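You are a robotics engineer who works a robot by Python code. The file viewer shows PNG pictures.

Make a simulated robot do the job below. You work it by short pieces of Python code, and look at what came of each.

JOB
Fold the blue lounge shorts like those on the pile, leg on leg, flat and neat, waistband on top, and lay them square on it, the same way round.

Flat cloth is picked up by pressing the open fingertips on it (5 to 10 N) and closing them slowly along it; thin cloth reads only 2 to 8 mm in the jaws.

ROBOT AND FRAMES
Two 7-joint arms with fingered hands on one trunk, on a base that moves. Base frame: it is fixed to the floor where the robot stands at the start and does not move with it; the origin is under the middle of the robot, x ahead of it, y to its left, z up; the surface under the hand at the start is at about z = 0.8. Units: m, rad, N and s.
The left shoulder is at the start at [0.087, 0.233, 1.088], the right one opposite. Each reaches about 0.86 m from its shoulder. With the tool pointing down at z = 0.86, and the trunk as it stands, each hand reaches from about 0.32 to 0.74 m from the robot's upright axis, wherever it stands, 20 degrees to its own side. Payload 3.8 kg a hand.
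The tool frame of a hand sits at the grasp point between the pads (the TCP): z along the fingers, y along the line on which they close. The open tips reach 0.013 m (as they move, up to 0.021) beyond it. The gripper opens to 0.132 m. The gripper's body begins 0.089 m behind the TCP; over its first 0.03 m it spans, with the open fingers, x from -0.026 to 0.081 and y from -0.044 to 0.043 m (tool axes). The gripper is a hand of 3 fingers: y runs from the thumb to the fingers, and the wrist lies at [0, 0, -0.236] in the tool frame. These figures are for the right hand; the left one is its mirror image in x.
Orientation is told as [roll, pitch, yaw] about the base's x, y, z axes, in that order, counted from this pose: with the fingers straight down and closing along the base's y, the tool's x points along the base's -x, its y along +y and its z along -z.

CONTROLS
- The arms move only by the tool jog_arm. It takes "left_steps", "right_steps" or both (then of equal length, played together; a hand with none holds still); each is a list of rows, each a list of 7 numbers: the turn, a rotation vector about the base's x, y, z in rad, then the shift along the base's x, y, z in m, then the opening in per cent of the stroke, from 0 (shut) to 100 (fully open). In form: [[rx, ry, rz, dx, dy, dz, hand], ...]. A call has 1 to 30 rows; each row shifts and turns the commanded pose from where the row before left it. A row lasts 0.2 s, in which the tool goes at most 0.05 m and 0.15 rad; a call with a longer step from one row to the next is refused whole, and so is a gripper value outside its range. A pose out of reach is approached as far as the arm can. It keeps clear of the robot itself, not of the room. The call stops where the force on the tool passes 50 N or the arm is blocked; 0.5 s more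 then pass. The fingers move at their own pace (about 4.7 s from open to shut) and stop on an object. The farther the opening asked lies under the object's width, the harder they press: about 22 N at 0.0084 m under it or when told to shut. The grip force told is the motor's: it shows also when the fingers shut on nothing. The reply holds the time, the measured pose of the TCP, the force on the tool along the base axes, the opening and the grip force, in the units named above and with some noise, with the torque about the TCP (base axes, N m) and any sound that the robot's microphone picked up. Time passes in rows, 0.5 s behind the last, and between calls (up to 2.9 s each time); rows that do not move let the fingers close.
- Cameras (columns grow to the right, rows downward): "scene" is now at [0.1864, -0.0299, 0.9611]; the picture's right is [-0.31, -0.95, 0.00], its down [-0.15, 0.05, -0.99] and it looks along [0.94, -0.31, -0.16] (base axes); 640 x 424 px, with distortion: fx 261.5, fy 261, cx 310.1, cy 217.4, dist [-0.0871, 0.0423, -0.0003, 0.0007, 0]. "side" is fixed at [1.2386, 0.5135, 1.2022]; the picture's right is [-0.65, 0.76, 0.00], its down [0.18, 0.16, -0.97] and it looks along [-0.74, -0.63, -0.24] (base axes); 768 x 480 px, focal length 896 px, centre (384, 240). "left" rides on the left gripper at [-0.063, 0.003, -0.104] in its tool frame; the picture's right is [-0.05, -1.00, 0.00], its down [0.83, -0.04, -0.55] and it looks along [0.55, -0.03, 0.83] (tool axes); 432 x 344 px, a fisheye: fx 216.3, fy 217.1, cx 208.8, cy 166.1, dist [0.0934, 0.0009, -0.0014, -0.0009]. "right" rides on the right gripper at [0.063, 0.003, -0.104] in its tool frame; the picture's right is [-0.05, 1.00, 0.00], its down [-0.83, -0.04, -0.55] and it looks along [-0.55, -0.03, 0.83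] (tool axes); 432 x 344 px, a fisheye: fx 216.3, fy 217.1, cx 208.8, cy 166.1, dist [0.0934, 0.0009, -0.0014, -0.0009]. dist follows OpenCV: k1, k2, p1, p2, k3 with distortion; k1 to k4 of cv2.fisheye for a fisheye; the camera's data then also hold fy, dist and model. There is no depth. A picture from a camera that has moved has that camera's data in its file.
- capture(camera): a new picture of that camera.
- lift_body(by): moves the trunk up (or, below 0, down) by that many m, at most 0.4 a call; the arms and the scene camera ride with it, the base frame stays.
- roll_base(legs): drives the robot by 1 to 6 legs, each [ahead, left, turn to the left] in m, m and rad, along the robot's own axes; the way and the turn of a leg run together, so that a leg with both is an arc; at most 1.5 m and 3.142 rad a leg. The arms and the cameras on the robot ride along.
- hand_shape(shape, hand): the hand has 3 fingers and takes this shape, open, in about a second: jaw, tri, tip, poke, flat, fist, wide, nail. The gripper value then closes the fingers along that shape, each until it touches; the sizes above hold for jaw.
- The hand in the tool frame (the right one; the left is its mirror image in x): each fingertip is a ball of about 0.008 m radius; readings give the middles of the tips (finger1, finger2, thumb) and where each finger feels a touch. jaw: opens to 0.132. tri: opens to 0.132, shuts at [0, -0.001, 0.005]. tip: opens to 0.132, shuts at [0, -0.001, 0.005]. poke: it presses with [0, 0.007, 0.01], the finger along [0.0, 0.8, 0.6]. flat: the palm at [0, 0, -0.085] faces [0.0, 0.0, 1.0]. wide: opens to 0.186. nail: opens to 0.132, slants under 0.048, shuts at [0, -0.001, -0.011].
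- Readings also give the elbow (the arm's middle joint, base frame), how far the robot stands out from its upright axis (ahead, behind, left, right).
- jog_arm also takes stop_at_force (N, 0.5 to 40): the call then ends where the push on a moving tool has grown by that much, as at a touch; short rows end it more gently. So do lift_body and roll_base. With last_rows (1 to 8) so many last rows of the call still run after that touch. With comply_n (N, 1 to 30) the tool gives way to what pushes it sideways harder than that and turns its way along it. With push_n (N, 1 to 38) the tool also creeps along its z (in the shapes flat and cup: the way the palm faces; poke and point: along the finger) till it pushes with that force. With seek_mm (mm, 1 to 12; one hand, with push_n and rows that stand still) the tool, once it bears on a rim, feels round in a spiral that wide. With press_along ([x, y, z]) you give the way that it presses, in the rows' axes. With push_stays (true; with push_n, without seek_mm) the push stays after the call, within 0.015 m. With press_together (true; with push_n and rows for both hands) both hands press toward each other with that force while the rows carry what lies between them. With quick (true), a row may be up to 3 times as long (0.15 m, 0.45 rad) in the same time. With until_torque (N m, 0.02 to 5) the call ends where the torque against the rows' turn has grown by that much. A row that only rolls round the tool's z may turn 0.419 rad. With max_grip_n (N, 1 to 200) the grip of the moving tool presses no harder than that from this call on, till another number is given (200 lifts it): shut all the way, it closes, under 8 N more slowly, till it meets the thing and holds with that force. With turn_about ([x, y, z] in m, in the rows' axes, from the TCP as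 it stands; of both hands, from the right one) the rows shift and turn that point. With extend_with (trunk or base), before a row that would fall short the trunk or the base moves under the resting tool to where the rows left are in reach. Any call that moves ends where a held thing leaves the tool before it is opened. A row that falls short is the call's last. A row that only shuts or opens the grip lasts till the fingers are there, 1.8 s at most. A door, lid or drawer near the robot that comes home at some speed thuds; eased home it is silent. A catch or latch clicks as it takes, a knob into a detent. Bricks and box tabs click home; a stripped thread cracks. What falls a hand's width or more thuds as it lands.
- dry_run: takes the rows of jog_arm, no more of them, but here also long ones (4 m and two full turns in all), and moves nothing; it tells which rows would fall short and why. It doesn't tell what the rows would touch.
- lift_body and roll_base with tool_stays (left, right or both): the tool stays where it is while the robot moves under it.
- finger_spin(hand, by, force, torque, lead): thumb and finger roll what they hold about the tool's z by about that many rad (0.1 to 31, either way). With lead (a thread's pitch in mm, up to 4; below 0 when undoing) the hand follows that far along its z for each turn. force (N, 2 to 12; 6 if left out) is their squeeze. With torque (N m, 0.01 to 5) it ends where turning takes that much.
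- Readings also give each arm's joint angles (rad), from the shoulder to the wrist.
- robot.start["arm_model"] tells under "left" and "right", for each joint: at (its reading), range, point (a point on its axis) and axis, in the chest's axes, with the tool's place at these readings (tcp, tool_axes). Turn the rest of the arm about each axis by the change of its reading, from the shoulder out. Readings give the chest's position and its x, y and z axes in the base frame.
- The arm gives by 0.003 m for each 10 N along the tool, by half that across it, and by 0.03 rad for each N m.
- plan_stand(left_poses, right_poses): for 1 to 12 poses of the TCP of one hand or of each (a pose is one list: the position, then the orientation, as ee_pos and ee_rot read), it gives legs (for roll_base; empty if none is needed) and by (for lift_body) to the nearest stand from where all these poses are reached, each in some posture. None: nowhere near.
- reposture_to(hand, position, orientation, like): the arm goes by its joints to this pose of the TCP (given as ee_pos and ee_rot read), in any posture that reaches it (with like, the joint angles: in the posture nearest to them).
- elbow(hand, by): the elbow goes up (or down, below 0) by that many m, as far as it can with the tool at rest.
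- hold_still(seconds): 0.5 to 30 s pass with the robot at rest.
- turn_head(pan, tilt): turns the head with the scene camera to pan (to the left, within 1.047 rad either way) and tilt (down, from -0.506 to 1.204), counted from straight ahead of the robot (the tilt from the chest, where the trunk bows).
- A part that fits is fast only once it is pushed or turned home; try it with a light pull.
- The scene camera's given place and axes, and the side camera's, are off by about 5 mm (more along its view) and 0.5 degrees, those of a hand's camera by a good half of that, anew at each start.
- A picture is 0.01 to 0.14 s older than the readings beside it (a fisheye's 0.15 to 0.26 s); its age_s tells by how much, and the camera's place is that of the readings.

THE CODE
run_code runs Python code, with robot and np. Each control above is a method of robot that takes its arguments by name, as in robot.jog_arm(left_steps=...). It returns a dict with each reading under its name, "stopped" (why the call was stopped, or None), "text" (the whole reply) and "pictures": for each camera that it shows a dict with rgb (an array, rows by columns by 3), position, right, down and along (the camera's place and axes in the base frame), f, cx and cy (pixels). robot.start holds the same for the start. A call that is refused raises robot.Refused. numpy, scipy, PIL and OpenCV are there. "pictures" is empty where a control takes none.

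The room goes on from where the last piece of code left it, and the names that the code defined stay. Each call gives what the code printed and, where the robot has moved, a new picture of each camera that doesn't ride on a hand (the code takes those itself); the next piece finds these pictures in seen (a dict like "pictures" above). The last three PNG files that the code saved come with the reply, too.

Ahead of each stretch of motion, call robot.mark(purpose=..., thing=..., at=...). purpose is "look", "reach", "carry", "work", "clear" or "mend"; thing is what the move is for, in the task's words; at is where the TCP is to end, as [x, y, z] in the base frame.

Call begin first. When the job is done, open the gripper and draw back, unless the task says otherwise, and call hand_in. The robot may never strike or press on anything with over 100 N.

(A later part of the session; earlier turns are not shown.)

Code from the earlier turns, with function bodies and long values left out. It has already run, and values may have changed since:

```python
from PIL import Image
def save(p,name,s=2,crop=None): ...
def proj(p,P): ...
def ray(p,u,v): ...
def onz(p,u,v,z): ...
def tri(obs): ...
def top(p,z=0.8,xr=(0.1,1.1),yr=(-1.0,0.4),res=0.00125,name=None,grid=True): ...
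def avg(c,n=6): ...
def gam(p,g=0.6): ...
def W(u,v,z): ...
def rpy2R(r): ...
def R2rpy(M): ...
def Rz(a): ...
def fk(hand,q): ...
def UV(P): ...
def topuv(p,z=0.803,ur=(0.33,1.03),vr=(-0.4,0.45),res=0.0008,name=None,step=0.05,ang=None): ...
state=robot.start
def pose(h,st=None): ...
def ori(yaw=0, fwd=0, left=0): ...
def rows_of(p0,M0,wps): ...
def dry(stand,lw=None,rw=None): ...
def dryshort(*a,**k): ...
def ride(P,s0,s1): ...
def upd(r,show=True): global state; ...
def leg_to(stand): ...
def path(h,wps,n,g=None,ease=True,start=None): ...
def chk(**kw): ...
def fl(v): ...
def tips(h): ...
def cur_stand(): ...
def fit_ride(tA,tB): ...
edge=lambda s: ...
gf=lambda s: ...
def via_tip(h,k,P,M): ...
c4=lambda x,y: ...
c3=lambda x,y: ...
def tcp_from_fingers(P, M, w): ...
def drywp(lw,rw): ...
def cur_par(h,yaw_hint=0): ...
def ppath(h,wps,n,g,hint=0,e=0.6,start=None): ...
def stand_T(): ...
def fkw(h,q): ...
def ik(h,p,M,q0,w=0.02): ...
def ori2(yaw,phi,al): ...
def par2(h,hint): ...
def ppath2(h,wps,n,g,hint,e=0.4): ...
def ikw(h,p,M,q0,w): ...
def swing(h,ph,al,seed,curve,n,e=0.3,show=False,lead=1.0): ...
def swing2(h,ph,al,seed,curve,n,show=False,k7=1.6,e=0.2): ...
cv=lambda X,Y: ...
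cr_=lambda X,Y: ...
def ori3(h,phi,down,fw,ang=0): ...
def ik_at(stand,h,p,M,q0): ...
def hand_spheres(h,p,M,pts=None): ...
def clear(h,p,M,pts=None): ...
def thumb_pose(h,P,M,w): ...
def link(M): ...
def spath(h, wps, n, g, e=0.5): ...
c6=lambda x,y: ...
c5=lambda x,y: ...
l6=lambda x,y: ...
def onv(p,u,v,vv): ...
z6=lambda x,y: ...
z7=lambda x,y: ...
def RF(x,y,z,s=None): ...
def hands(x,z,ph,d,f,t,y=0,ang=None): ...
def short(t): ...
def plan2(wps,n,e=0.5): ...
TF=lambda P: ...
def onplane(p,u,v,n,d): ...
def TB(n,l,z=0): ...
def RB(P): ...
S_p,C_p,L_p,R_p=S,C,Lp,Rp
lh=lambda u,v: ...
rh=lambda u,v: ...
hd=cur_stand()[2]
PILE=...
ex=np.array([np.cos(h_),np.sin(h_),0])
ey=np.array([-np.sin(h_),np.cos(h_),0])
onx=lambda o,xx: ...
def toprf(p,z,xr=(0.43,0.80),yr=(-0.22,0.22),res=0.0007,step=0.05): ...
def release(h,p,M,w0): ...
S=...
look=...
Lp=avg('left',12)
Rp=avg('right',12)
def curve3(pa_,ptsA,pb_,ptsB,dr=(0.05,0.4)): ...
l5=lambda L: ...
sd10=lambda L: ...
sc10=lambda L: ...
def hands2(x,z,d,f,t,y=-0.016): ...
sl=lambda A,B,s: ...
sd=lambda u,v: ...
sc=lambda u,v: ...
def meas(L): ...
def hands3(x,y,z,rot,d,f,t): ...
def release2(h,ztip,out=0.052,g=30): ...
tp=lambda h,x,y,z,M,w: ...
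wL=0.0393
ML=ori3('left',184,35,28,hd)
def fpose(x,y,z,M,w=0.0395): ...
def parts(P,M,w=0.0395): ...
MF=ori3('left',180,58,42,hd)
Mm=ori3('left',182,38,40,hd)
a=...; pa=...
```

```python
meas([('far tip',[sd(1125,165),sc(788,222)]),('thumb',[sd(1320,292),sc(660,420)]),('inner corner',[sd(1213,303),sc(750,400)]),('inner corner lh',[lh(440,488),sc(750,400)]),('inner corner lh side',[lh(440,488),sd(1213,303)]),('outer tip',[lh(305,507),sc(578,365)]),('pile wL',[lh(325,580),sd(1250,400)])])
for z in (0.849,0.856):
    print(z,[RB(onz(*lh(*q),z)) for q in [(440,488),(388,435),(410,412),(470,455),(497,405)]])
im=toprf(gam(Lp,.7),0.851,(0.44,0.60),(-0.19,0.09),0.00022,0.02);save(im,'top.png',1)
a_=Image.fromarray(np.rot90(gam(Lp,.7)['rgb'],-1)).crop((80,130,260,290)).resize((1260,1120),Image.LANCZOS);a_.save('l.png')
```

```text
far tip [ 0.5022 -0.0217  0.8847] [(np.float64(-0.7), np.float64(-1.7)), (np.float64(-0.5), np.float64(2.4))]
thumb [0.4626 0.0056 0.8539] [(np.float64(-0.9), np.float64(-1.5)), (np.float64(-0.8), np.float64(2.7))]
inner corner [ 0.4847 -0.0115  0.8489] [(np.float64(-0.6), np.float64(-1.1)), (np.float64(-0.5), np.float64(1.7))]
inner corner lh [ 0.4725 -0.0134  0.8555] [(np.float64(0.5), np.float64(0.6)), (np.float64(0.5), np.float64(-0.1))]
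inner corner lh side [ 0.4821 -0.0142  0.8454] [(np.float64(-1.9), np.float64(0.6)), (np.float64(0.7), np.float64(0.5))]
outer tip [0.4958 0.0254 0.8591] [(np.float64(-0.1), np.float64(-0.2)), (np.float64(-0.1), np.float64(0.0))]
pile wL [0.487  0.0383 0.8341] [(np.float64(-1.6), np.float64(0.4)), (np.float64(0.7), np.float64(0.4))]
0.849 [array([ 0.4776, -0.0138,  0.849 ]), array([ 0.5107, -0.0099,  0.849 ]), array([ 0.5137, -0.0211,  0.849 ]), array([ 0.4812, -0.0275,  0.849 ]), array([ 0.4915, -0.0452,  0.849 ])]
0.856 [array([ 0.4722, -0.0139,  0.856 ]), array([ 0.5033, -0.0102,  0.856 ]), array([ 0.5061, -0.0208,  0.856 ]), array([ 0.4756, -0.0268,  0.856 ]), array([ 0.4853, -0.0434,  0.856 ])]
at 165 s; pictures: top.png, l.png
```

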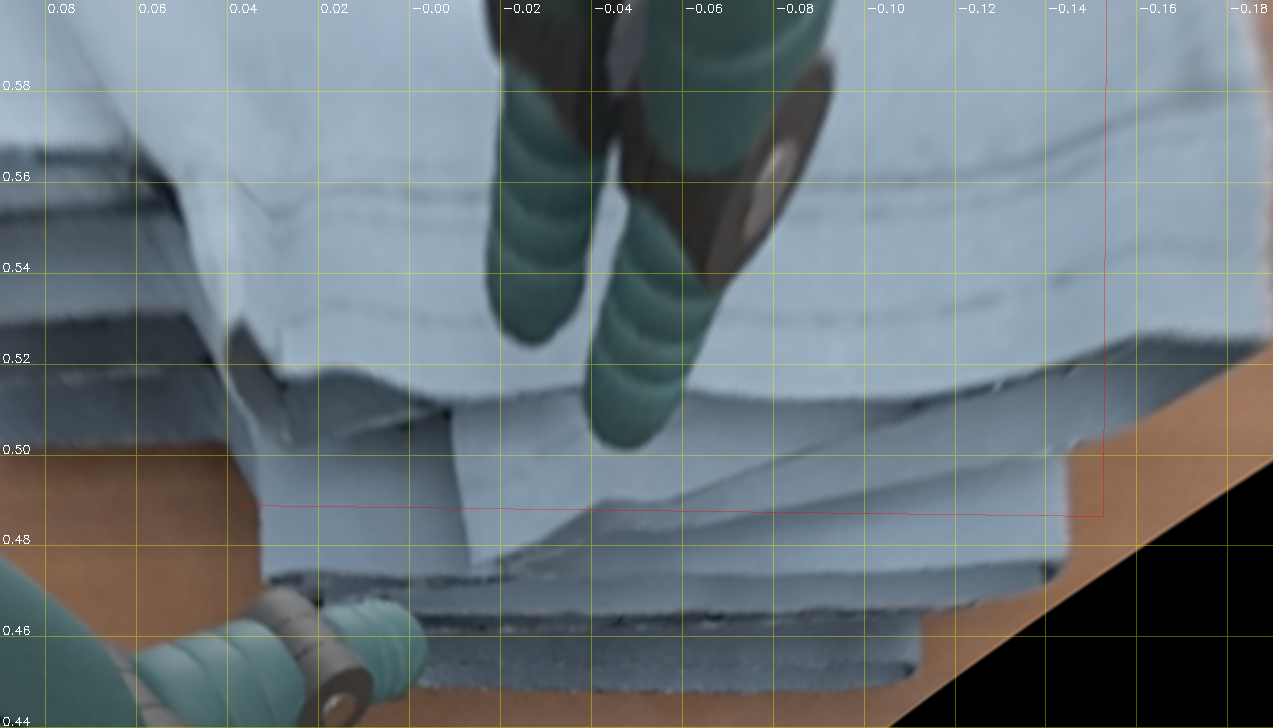

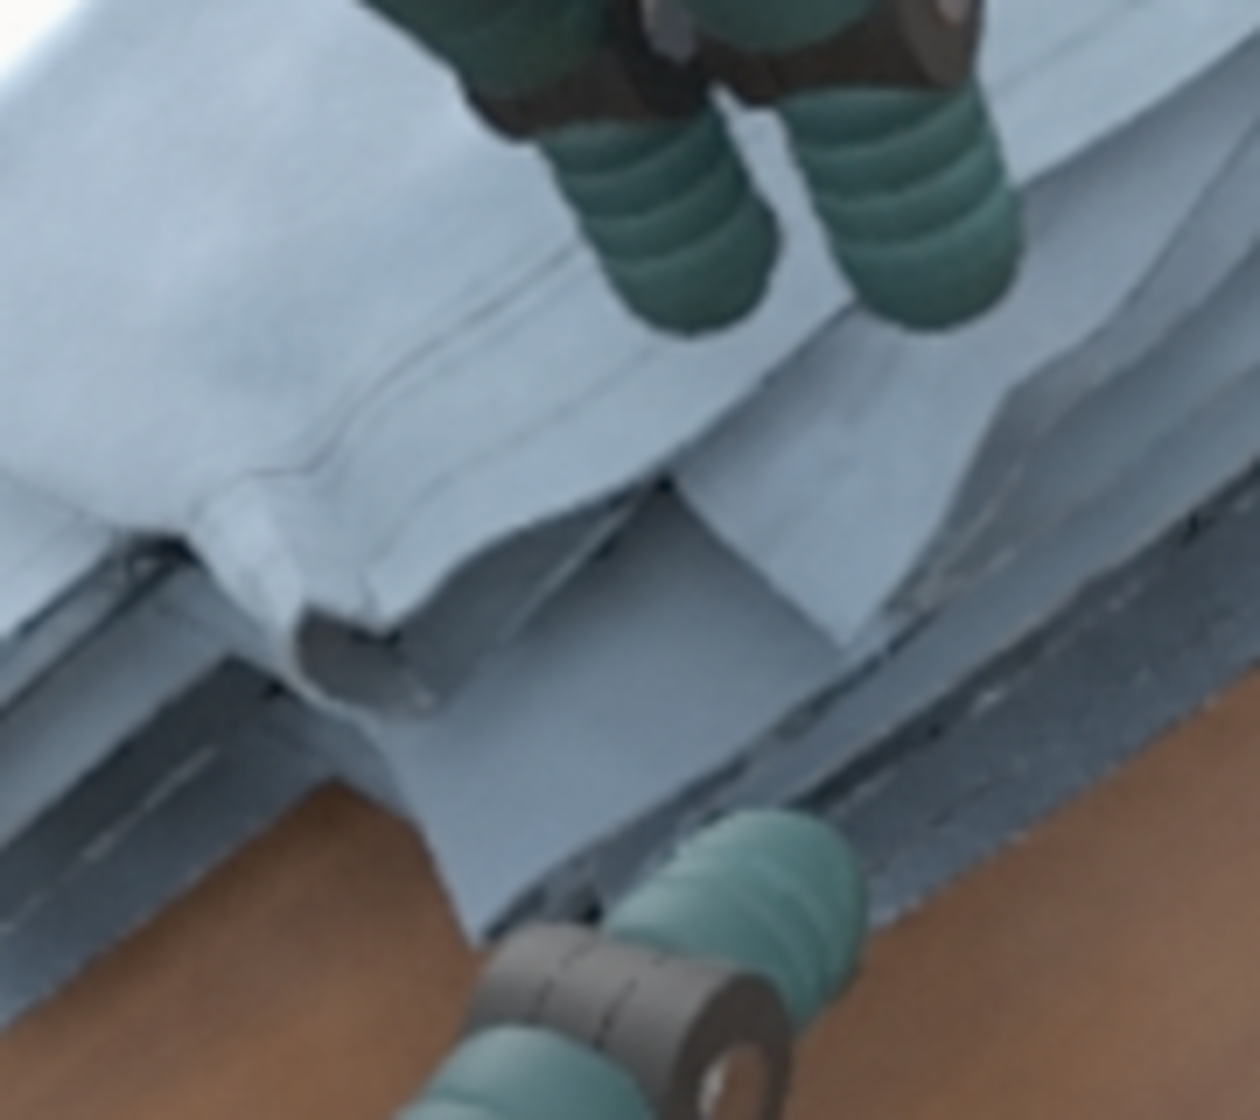

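```python
d=RF(0.490,-0.025,0.868)-tips('left')[1]
rows=[[0,0,0,*(d/4),30]]*4+[[0,0,0,0,0,-0.0025,30]]*8
r=upd(robot.jog_arm(left_steps=[[float(x) for x in q] for q in rows],stop_at_force=2.5))
print([RB(t) for t in tips('left')])
Lp=avg('left',6);a_=Image.fromarray(np.rot90(gam(Lp,.7)['rgb'],-1)).crop((80,100,260,260)).resize((1260,1120),Image.LANCZOS);a_.save('l.png')
C=avg('scene',6);save(gam(C,.7),'scene.png',5,crop=(65,195,355,325))
```

```text
stopped: stopped in row 10 (left hand): the force on the tool changed by as much as was asked; the commanded pose now lies on the row's line, as far along as the tool got clock 167.5
left uvz [ 0.5423 -0.4946  0.8488] rpy [  32.7    0.1 -160.9] F [0.5, 0.3, 1.6] w 0.0409 gf 0.0
right uvz [ 0.8049 -0.6104  0.8851] rpy [ 55.6   3.4 -53.3] F [1.0, 1.1, 3.1] w 0.0399 gf 0.1
base [ 0.0816 -0.4361] -5.5
[array([ 0.4722, -0.041 ,  0.8594]), array([ 0.4915, -0.0259,  0.8598]), array([0.4489, 0.0023, 0.8292])]
at 167 s; pictures: scene, side, l.png, scene.png
```

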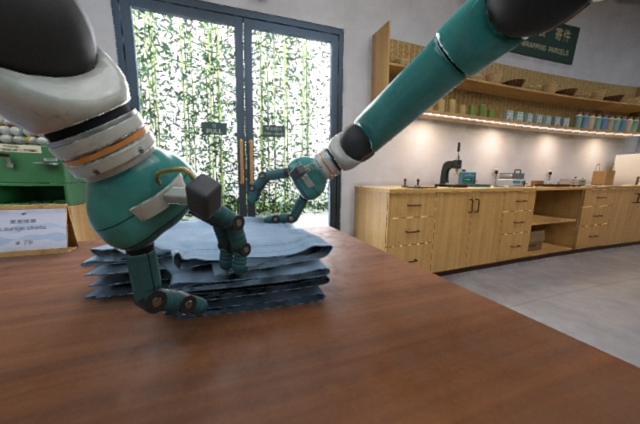

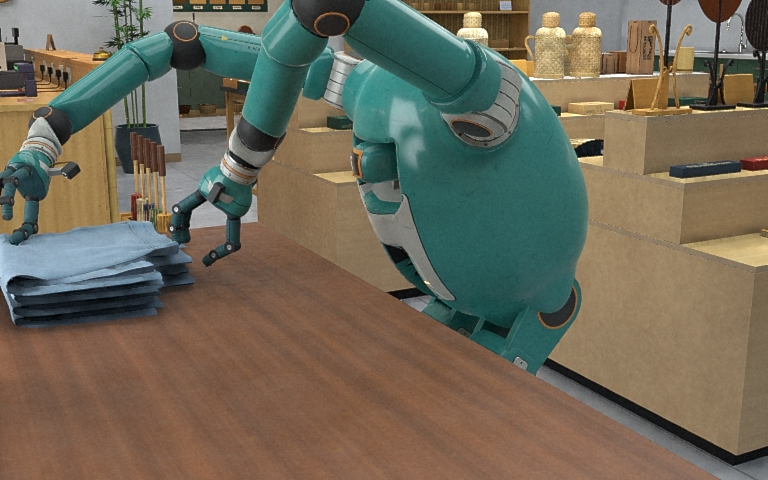

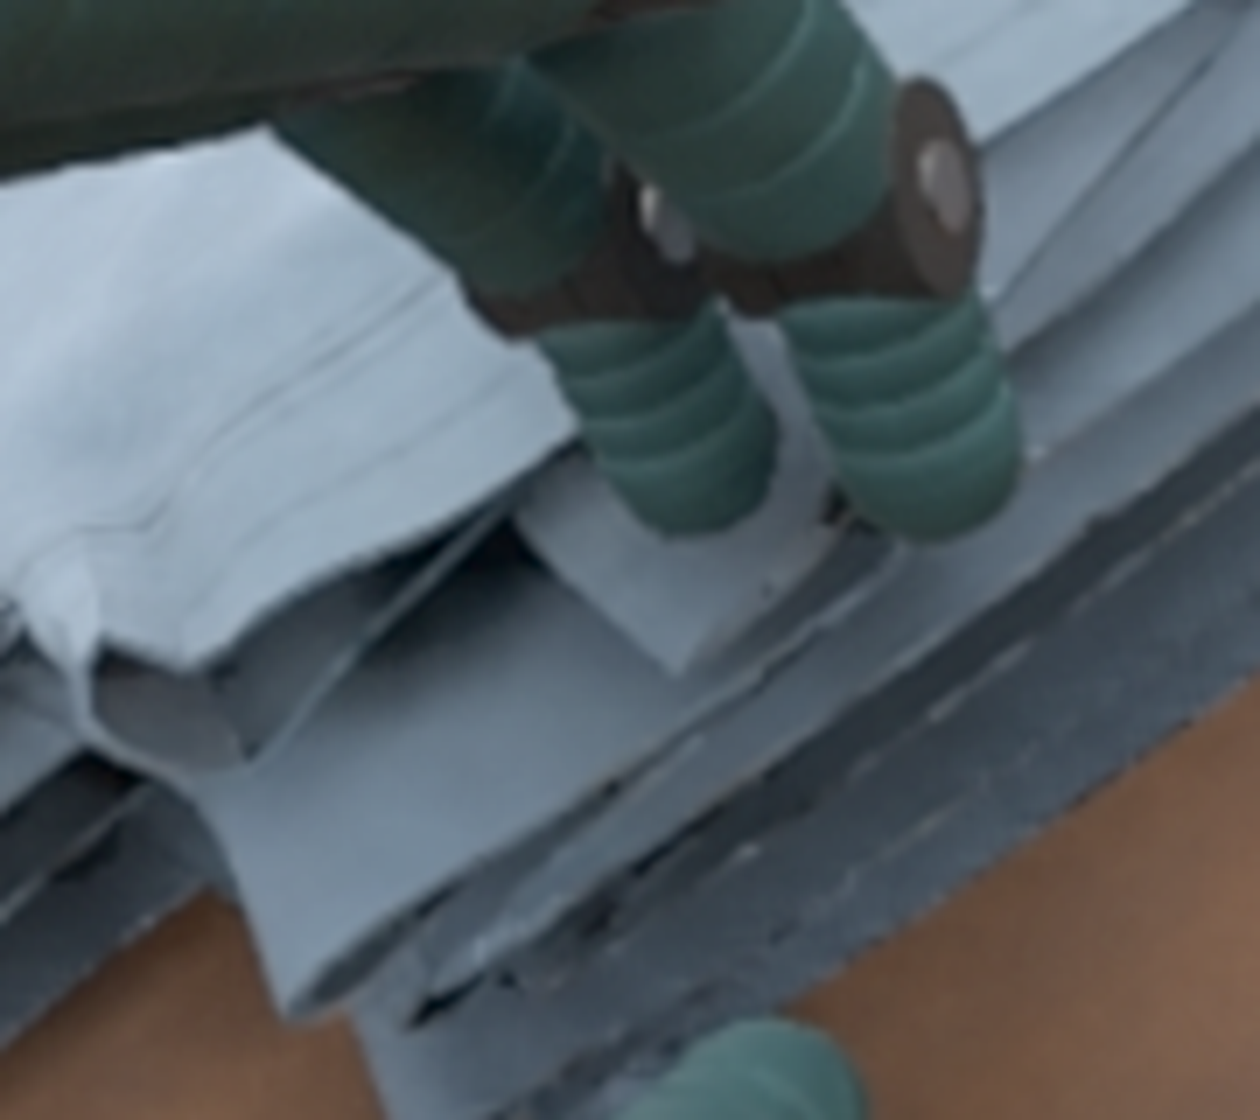

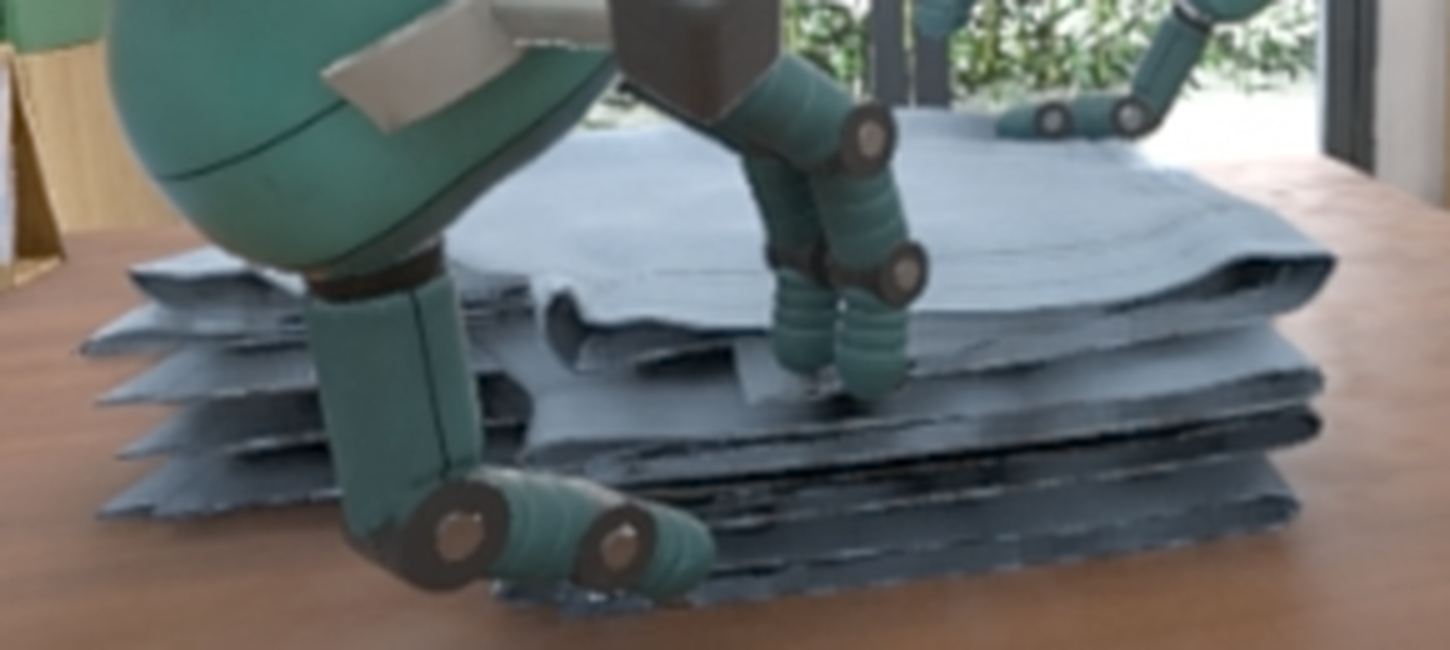

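```python
d=0.029*ey+0.003*ex
wts=np.array([1,2,3,3,3,3,3,3,2,1.]);wts/=wts.sum()
rows=[[0,0,0,*[float(x) for x in d*w],30] for w in wts]
r=upd(robot.jog_arm(left_steps=rows,push_n=2.5,press_along=[0,0,-1]))
print([RB(t) for t in tips('left')])
look();a_=Image.fromarray(np.rot90(gam(Lp,.7)['rgb'],-1)).crop((80,60,340,260)).resize((1430,1100),Image.LANCZOS);a_.save('hands.png')
```

```text
stopped: None clock 169.8
left uvz [ 0.5488 -0.4669  0.8489] rpy [  32.5    0.  -161.2] F [-0.4, -2.1, 3.1] w 0.0406 gf 0.0
right uvz [ 0.8049 -0.6106  0.8852] rpy [ 55.7   3.4 -53.3] F [0.8, 1.1, 3.2] w 0.0389 gf 0.0
base [ 0.0816 -0.4361] -5.5
[array([ 0.4759, -0.0129,  0.8594]), array([0.4941, 0.0019, 0.8596]), array([0.4527, 0.0306, 0.8294])]
at 170 s; pictures: scene, side, side.png, scene.png, hands.png
```

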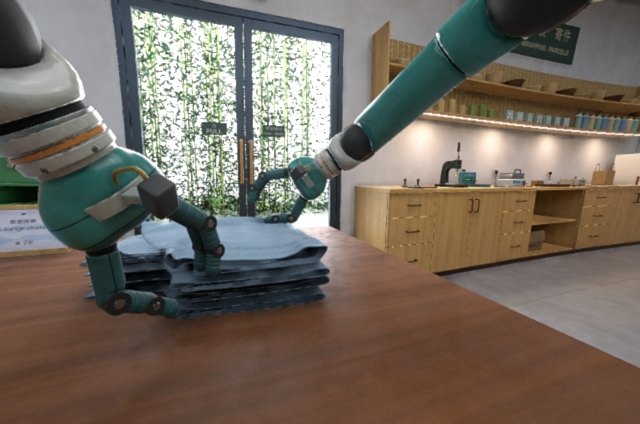

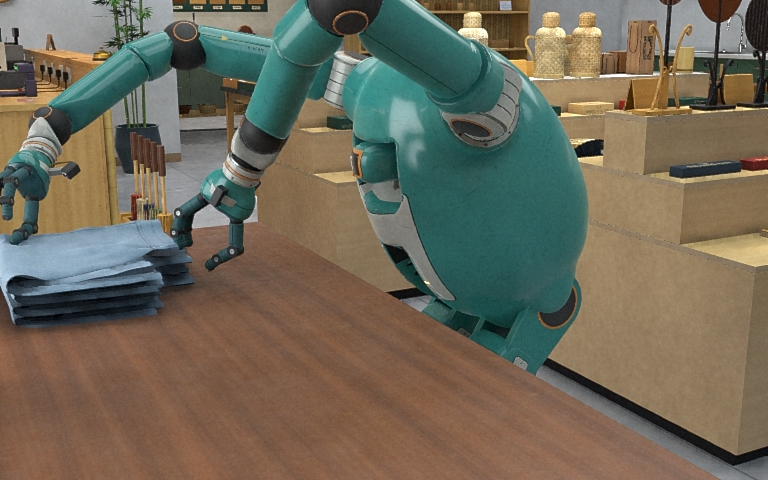

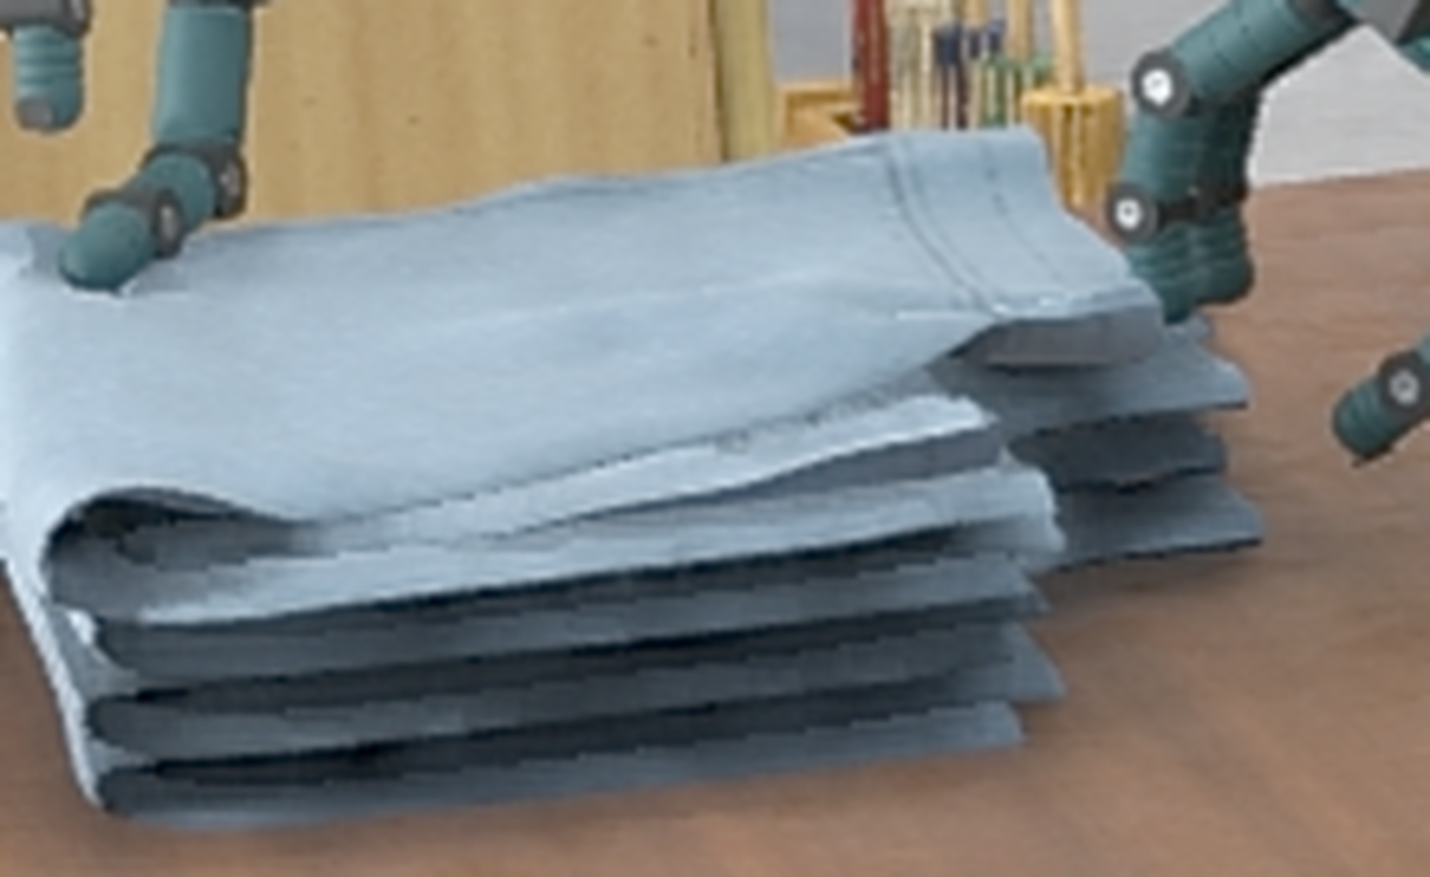

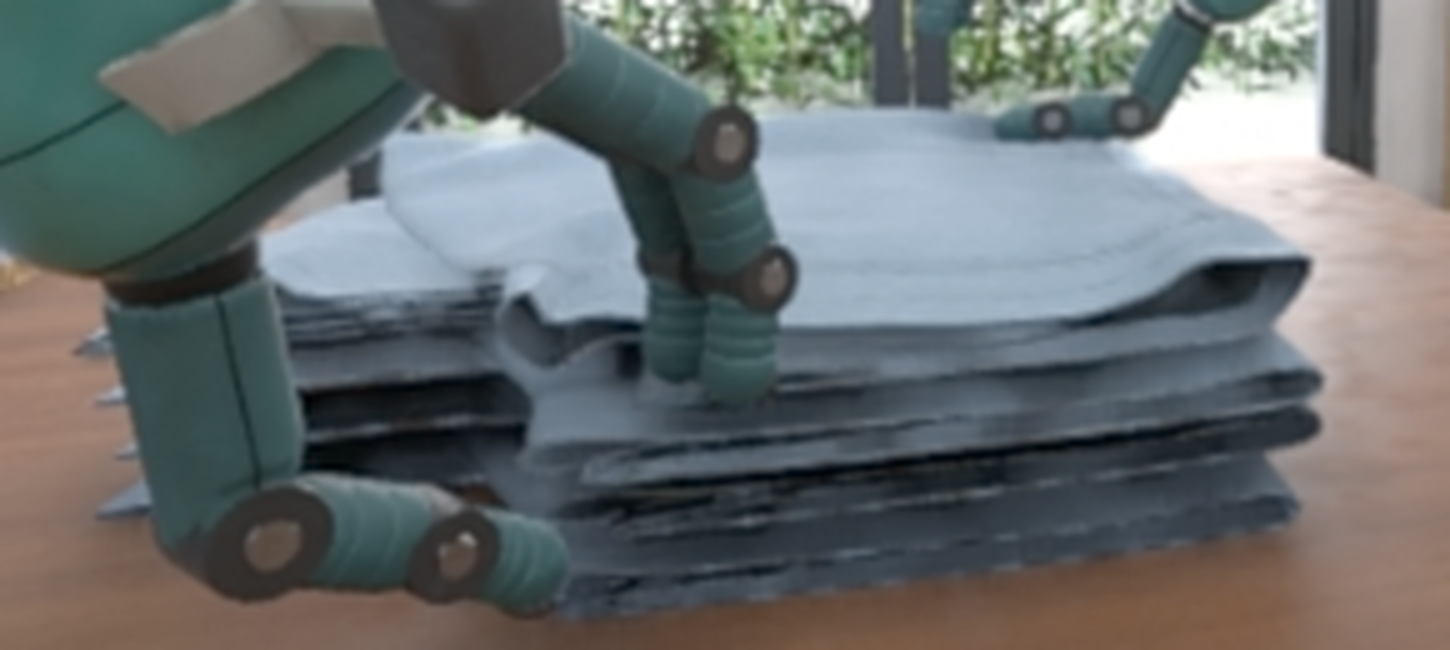

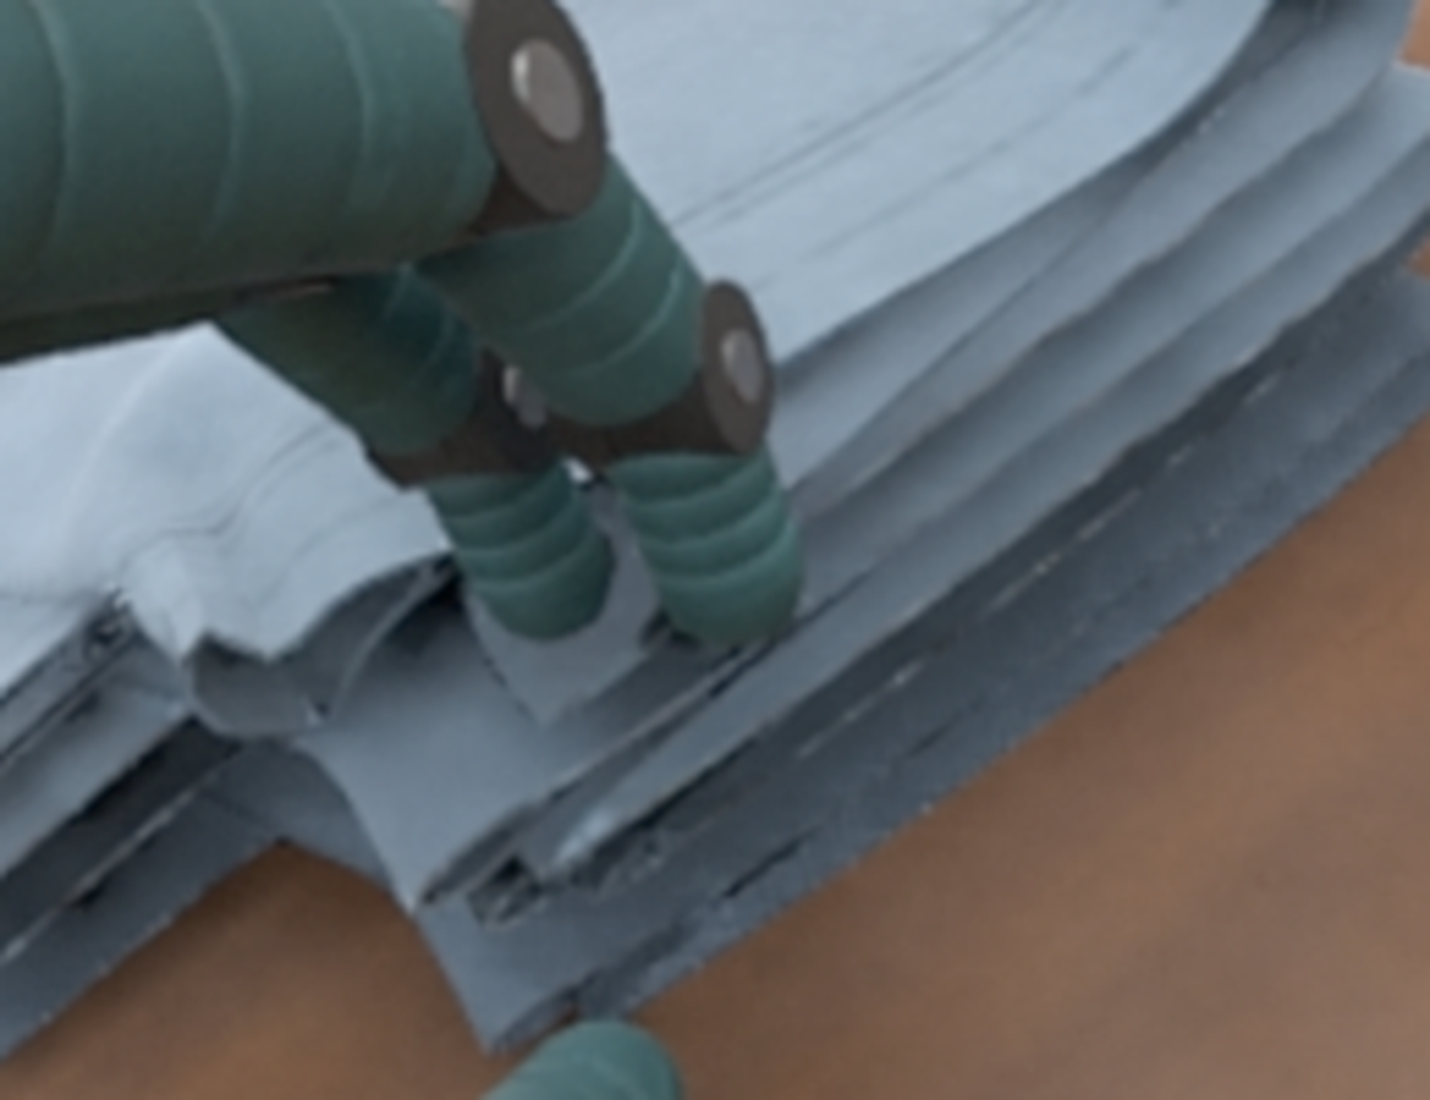

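```python
pl,Ml=pose('left');pr,Mr=pose('right')
g=lambda s:30 if s<0.2 else min(100,30+(s-0.2)/0.7*70)
a,pa=spath('left',[(pl+[0,0,0.03]-0.003*ex,Ml,0.25),(RF(0.46,0.04,0.95),Ml,0.65),(RF(0.46,0.12,1.0),ori3('left',180,54,45,hd),1)],16,g,0.4)
b,pb=spath('right',[(pr+[0,0,0.035],Mr,0.25),(RF(0.70,-0.14,0.98),ori3('right',176,30,30,hd),0.65),(RF(0.62,-0.19,1.03),ori3('right',176,24,30,hd),1)],16,g,0.4)
if chk(left_steps=a,right_steps=b):
    robot.mark(purpose="clear",thing="folded blue lounge shorts on the pile",at=[float(x) for x in pa[-1][0]])
    r=upd(robot.jog_arm(left_steps=a,right_steps=b));look(14)
```

```text
left_steps max step 0.017 0.018
right_steps max step 0.02 0.02
every row is in reach
stopped: None clock 173.5
left uvz [ 0.5514 -0.3602  0.9995] rpy [  35.8   -0.2 -157.7] F [0.2, -0.3, 0.2] w 0.1313 gf 0.0
right uvz [ 0.681  -0.6848  1.0294] rpy [ 65.9   3.4 -54.9] F [0.7, 1.7, 1.7] w 0.132 gf 0.0
base [ 0.0816 -0.4361] -5.5
at 173 s; pictures: scene, side, side.png, scene.png, hands.png
```

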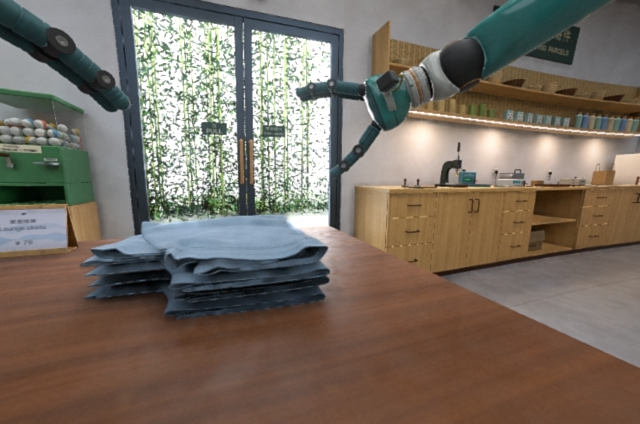

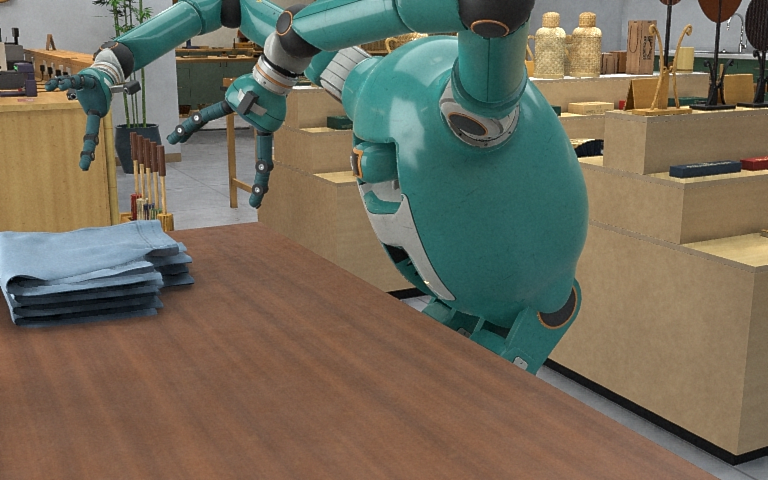

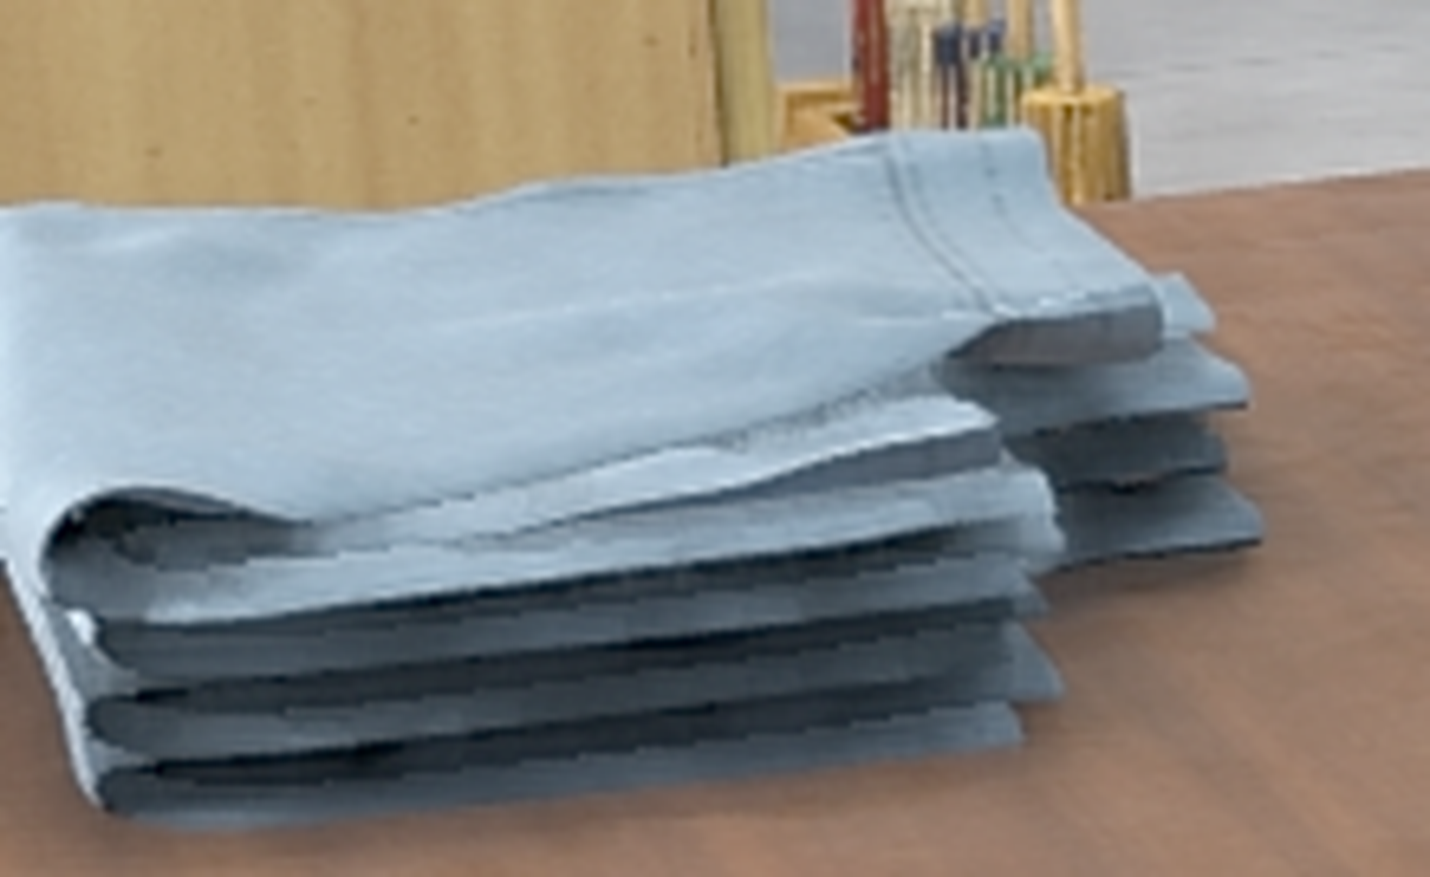

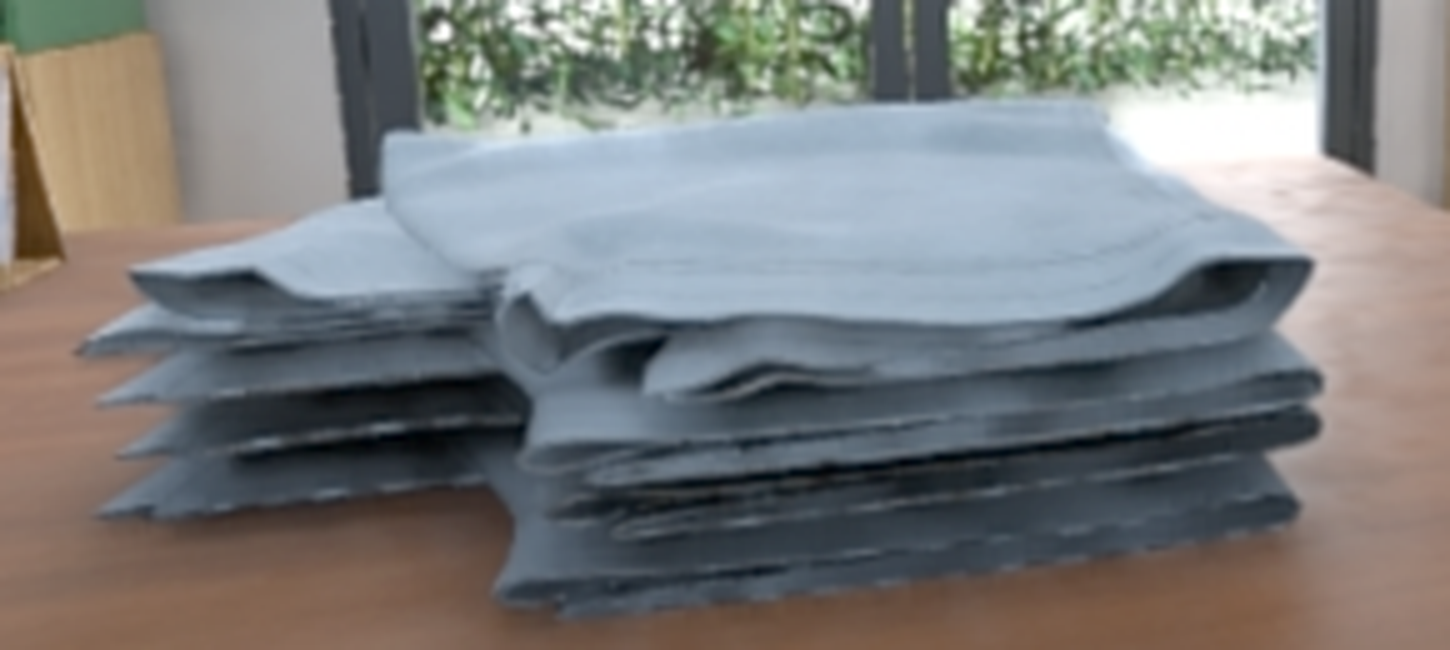

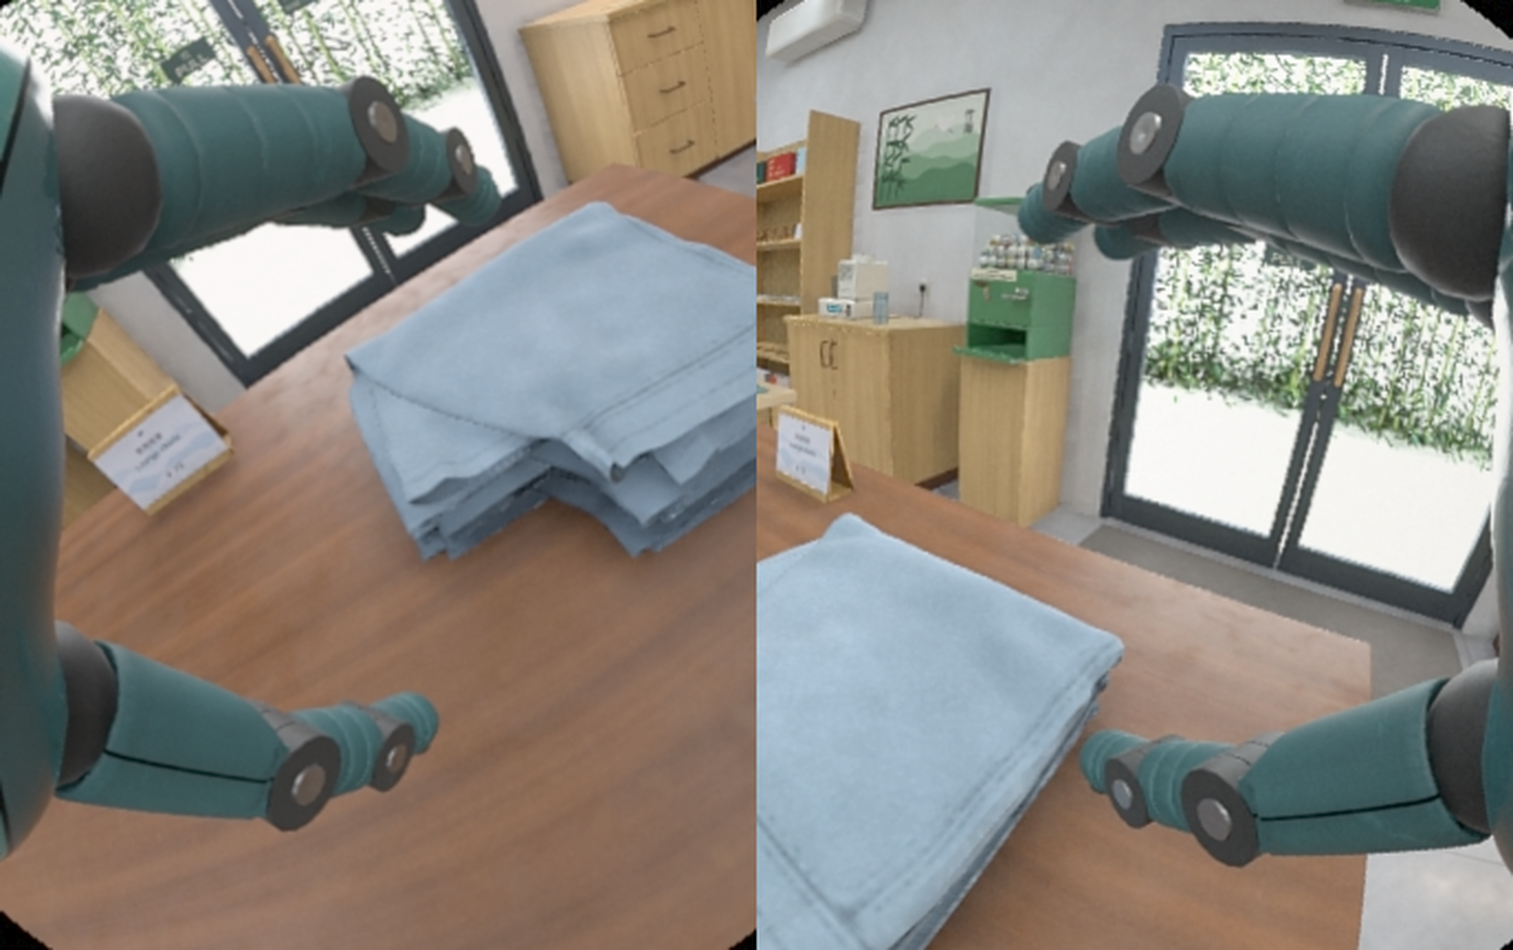

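```python
meas([('pile waist L',[sd(1250,400),sc(522,458)]),('pile hem',[sd(1062,548),sc(97,402)]),('outer waist L',[sd(1150,287),sc(528,293)]),('inner waist L',[sd(1213,326),sc(645,393)]),('waist R',[sd(1032,130),sc(1312,260)]),('inner hem',[sd(998,420),sc(132,272)]),('outer hem',[sd(1045,518),sc(77,350)]),('fold L top',[sd(110,490),sc(385,133)]),('fold R top',[lh(600,203),rh(1118,640)]),('fold L top (hands)',[lh(346,357),rh(848,515)])])
print(PILE)
im=np.hstack([toprf(gam(p,.9),0.86,(0.43,0.82),(-0.22,0.22)) for p in (Lp,Rp)]);save(im,'top.png',1.2)
d=np.abs(S['rgb'].astype(int)-S_p['rgb'].astype(int)).mean(2);print('lower pile change',d[302:325,15:155].mean().round(1))
```

```text
pile waist L [0.4897 0.0389 0.8377] [(np.float64(-1.0), np.float64(-1.6)), (np.float64(-0.9), np.float64(2.6))]
pile hem [0.5591 0.1502 0.8382] [(np.float64(-0.5), np.float64(-0.7)), (np.float64(-0.5), np.float64(1.0))]
outer waist L [0.512  0.0388 0.8689] [(np.float64(-1.0), np.float64(-2.0)), (np.float64(-0.9), np.float64(3.0))]
inner waist L [0.491  0.0118 0.8499] [(np.float64(-0.9), np.float64(-1.5)), (np.float64(-0.7), np.float64(2.4))]
waist R [ 0.4967 -0.1525  0.8664] [(np.float64(-0.5), np.float64(-1.3)), (np.float64(-0.3), np.float64(1.8))]
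inner hem [0.5701 0.1439 0.8678] [(np.float64(-0.7), np.float64(-1.3)), (np.float64(-0.6), np.float64(1.6))]
outer hem [0.5645 0.1562 0.8489] [(np.float64(-1.2), np.float64(-1.8)), (np.float64(-1.2), np.float64(2.4))]
fold L top [0.7485 0.1337 0.8727] [(np.float64(-0.7), np.float64(-1.8)), (np.float64(-0.3), np.float64(1.3))]
fold R top [ 0.7464 -0.1555  0.8664] [(np.float64(-0.0), np.float64(0.0)), (np.float64(-0.1), np.float64(-0.0))]
fold L top (hands) [0.7482 0.1289 0.8597] [(np.float64(0.8), np.float64(-0.8)), (np.float64(1.0), np.float64(0.2))]
{'wL': array([0.4888, 0.0375, 0.842 ]), 'wR': array([ 0.4865, -0.1527,  0.842 ]), 'hem': array([0.5576, 0.1486, 0.842 ]), 'fL': array([0.7486, 0.1172, 0.842 ]), 'fR': array([ 0.7476, -0.154 ,  0.842 ])}
lower pile change 4.6
at 173 s; pictures: top.png
```

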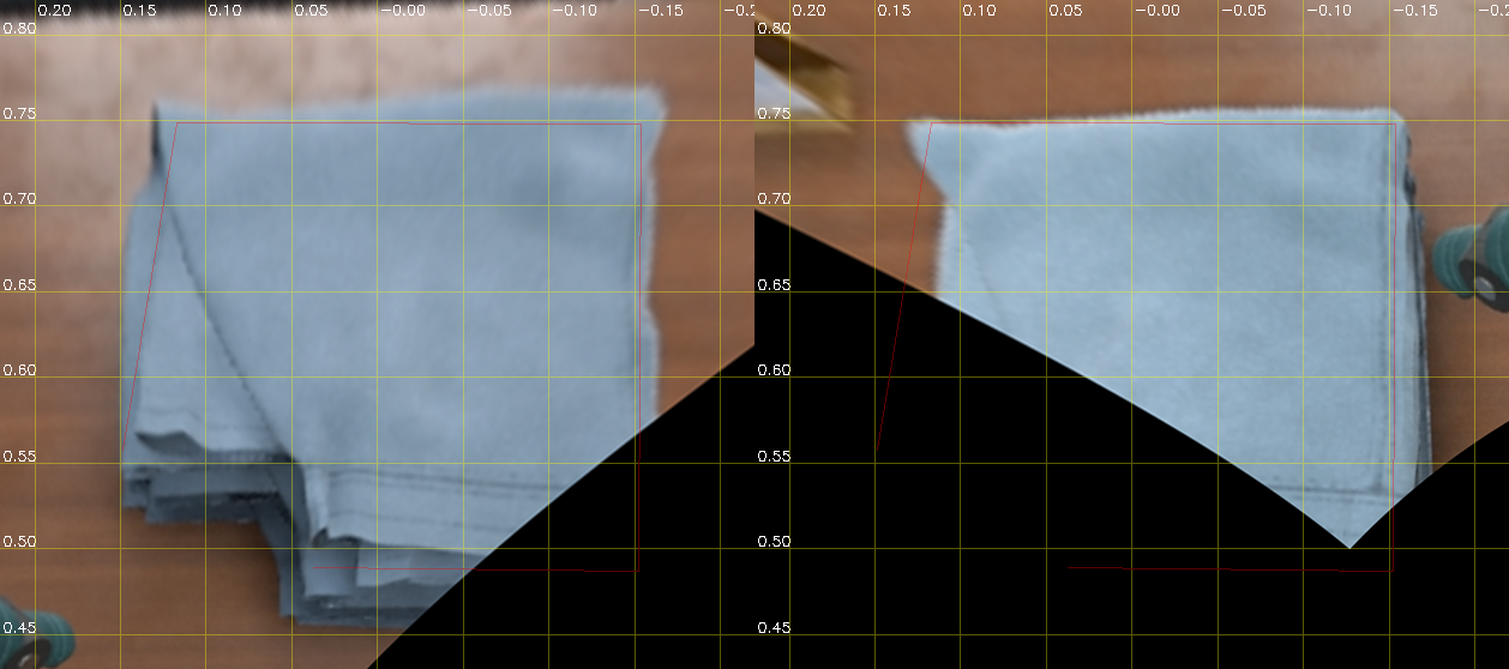

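Request:
hand_in()

```text
Handed in.
```

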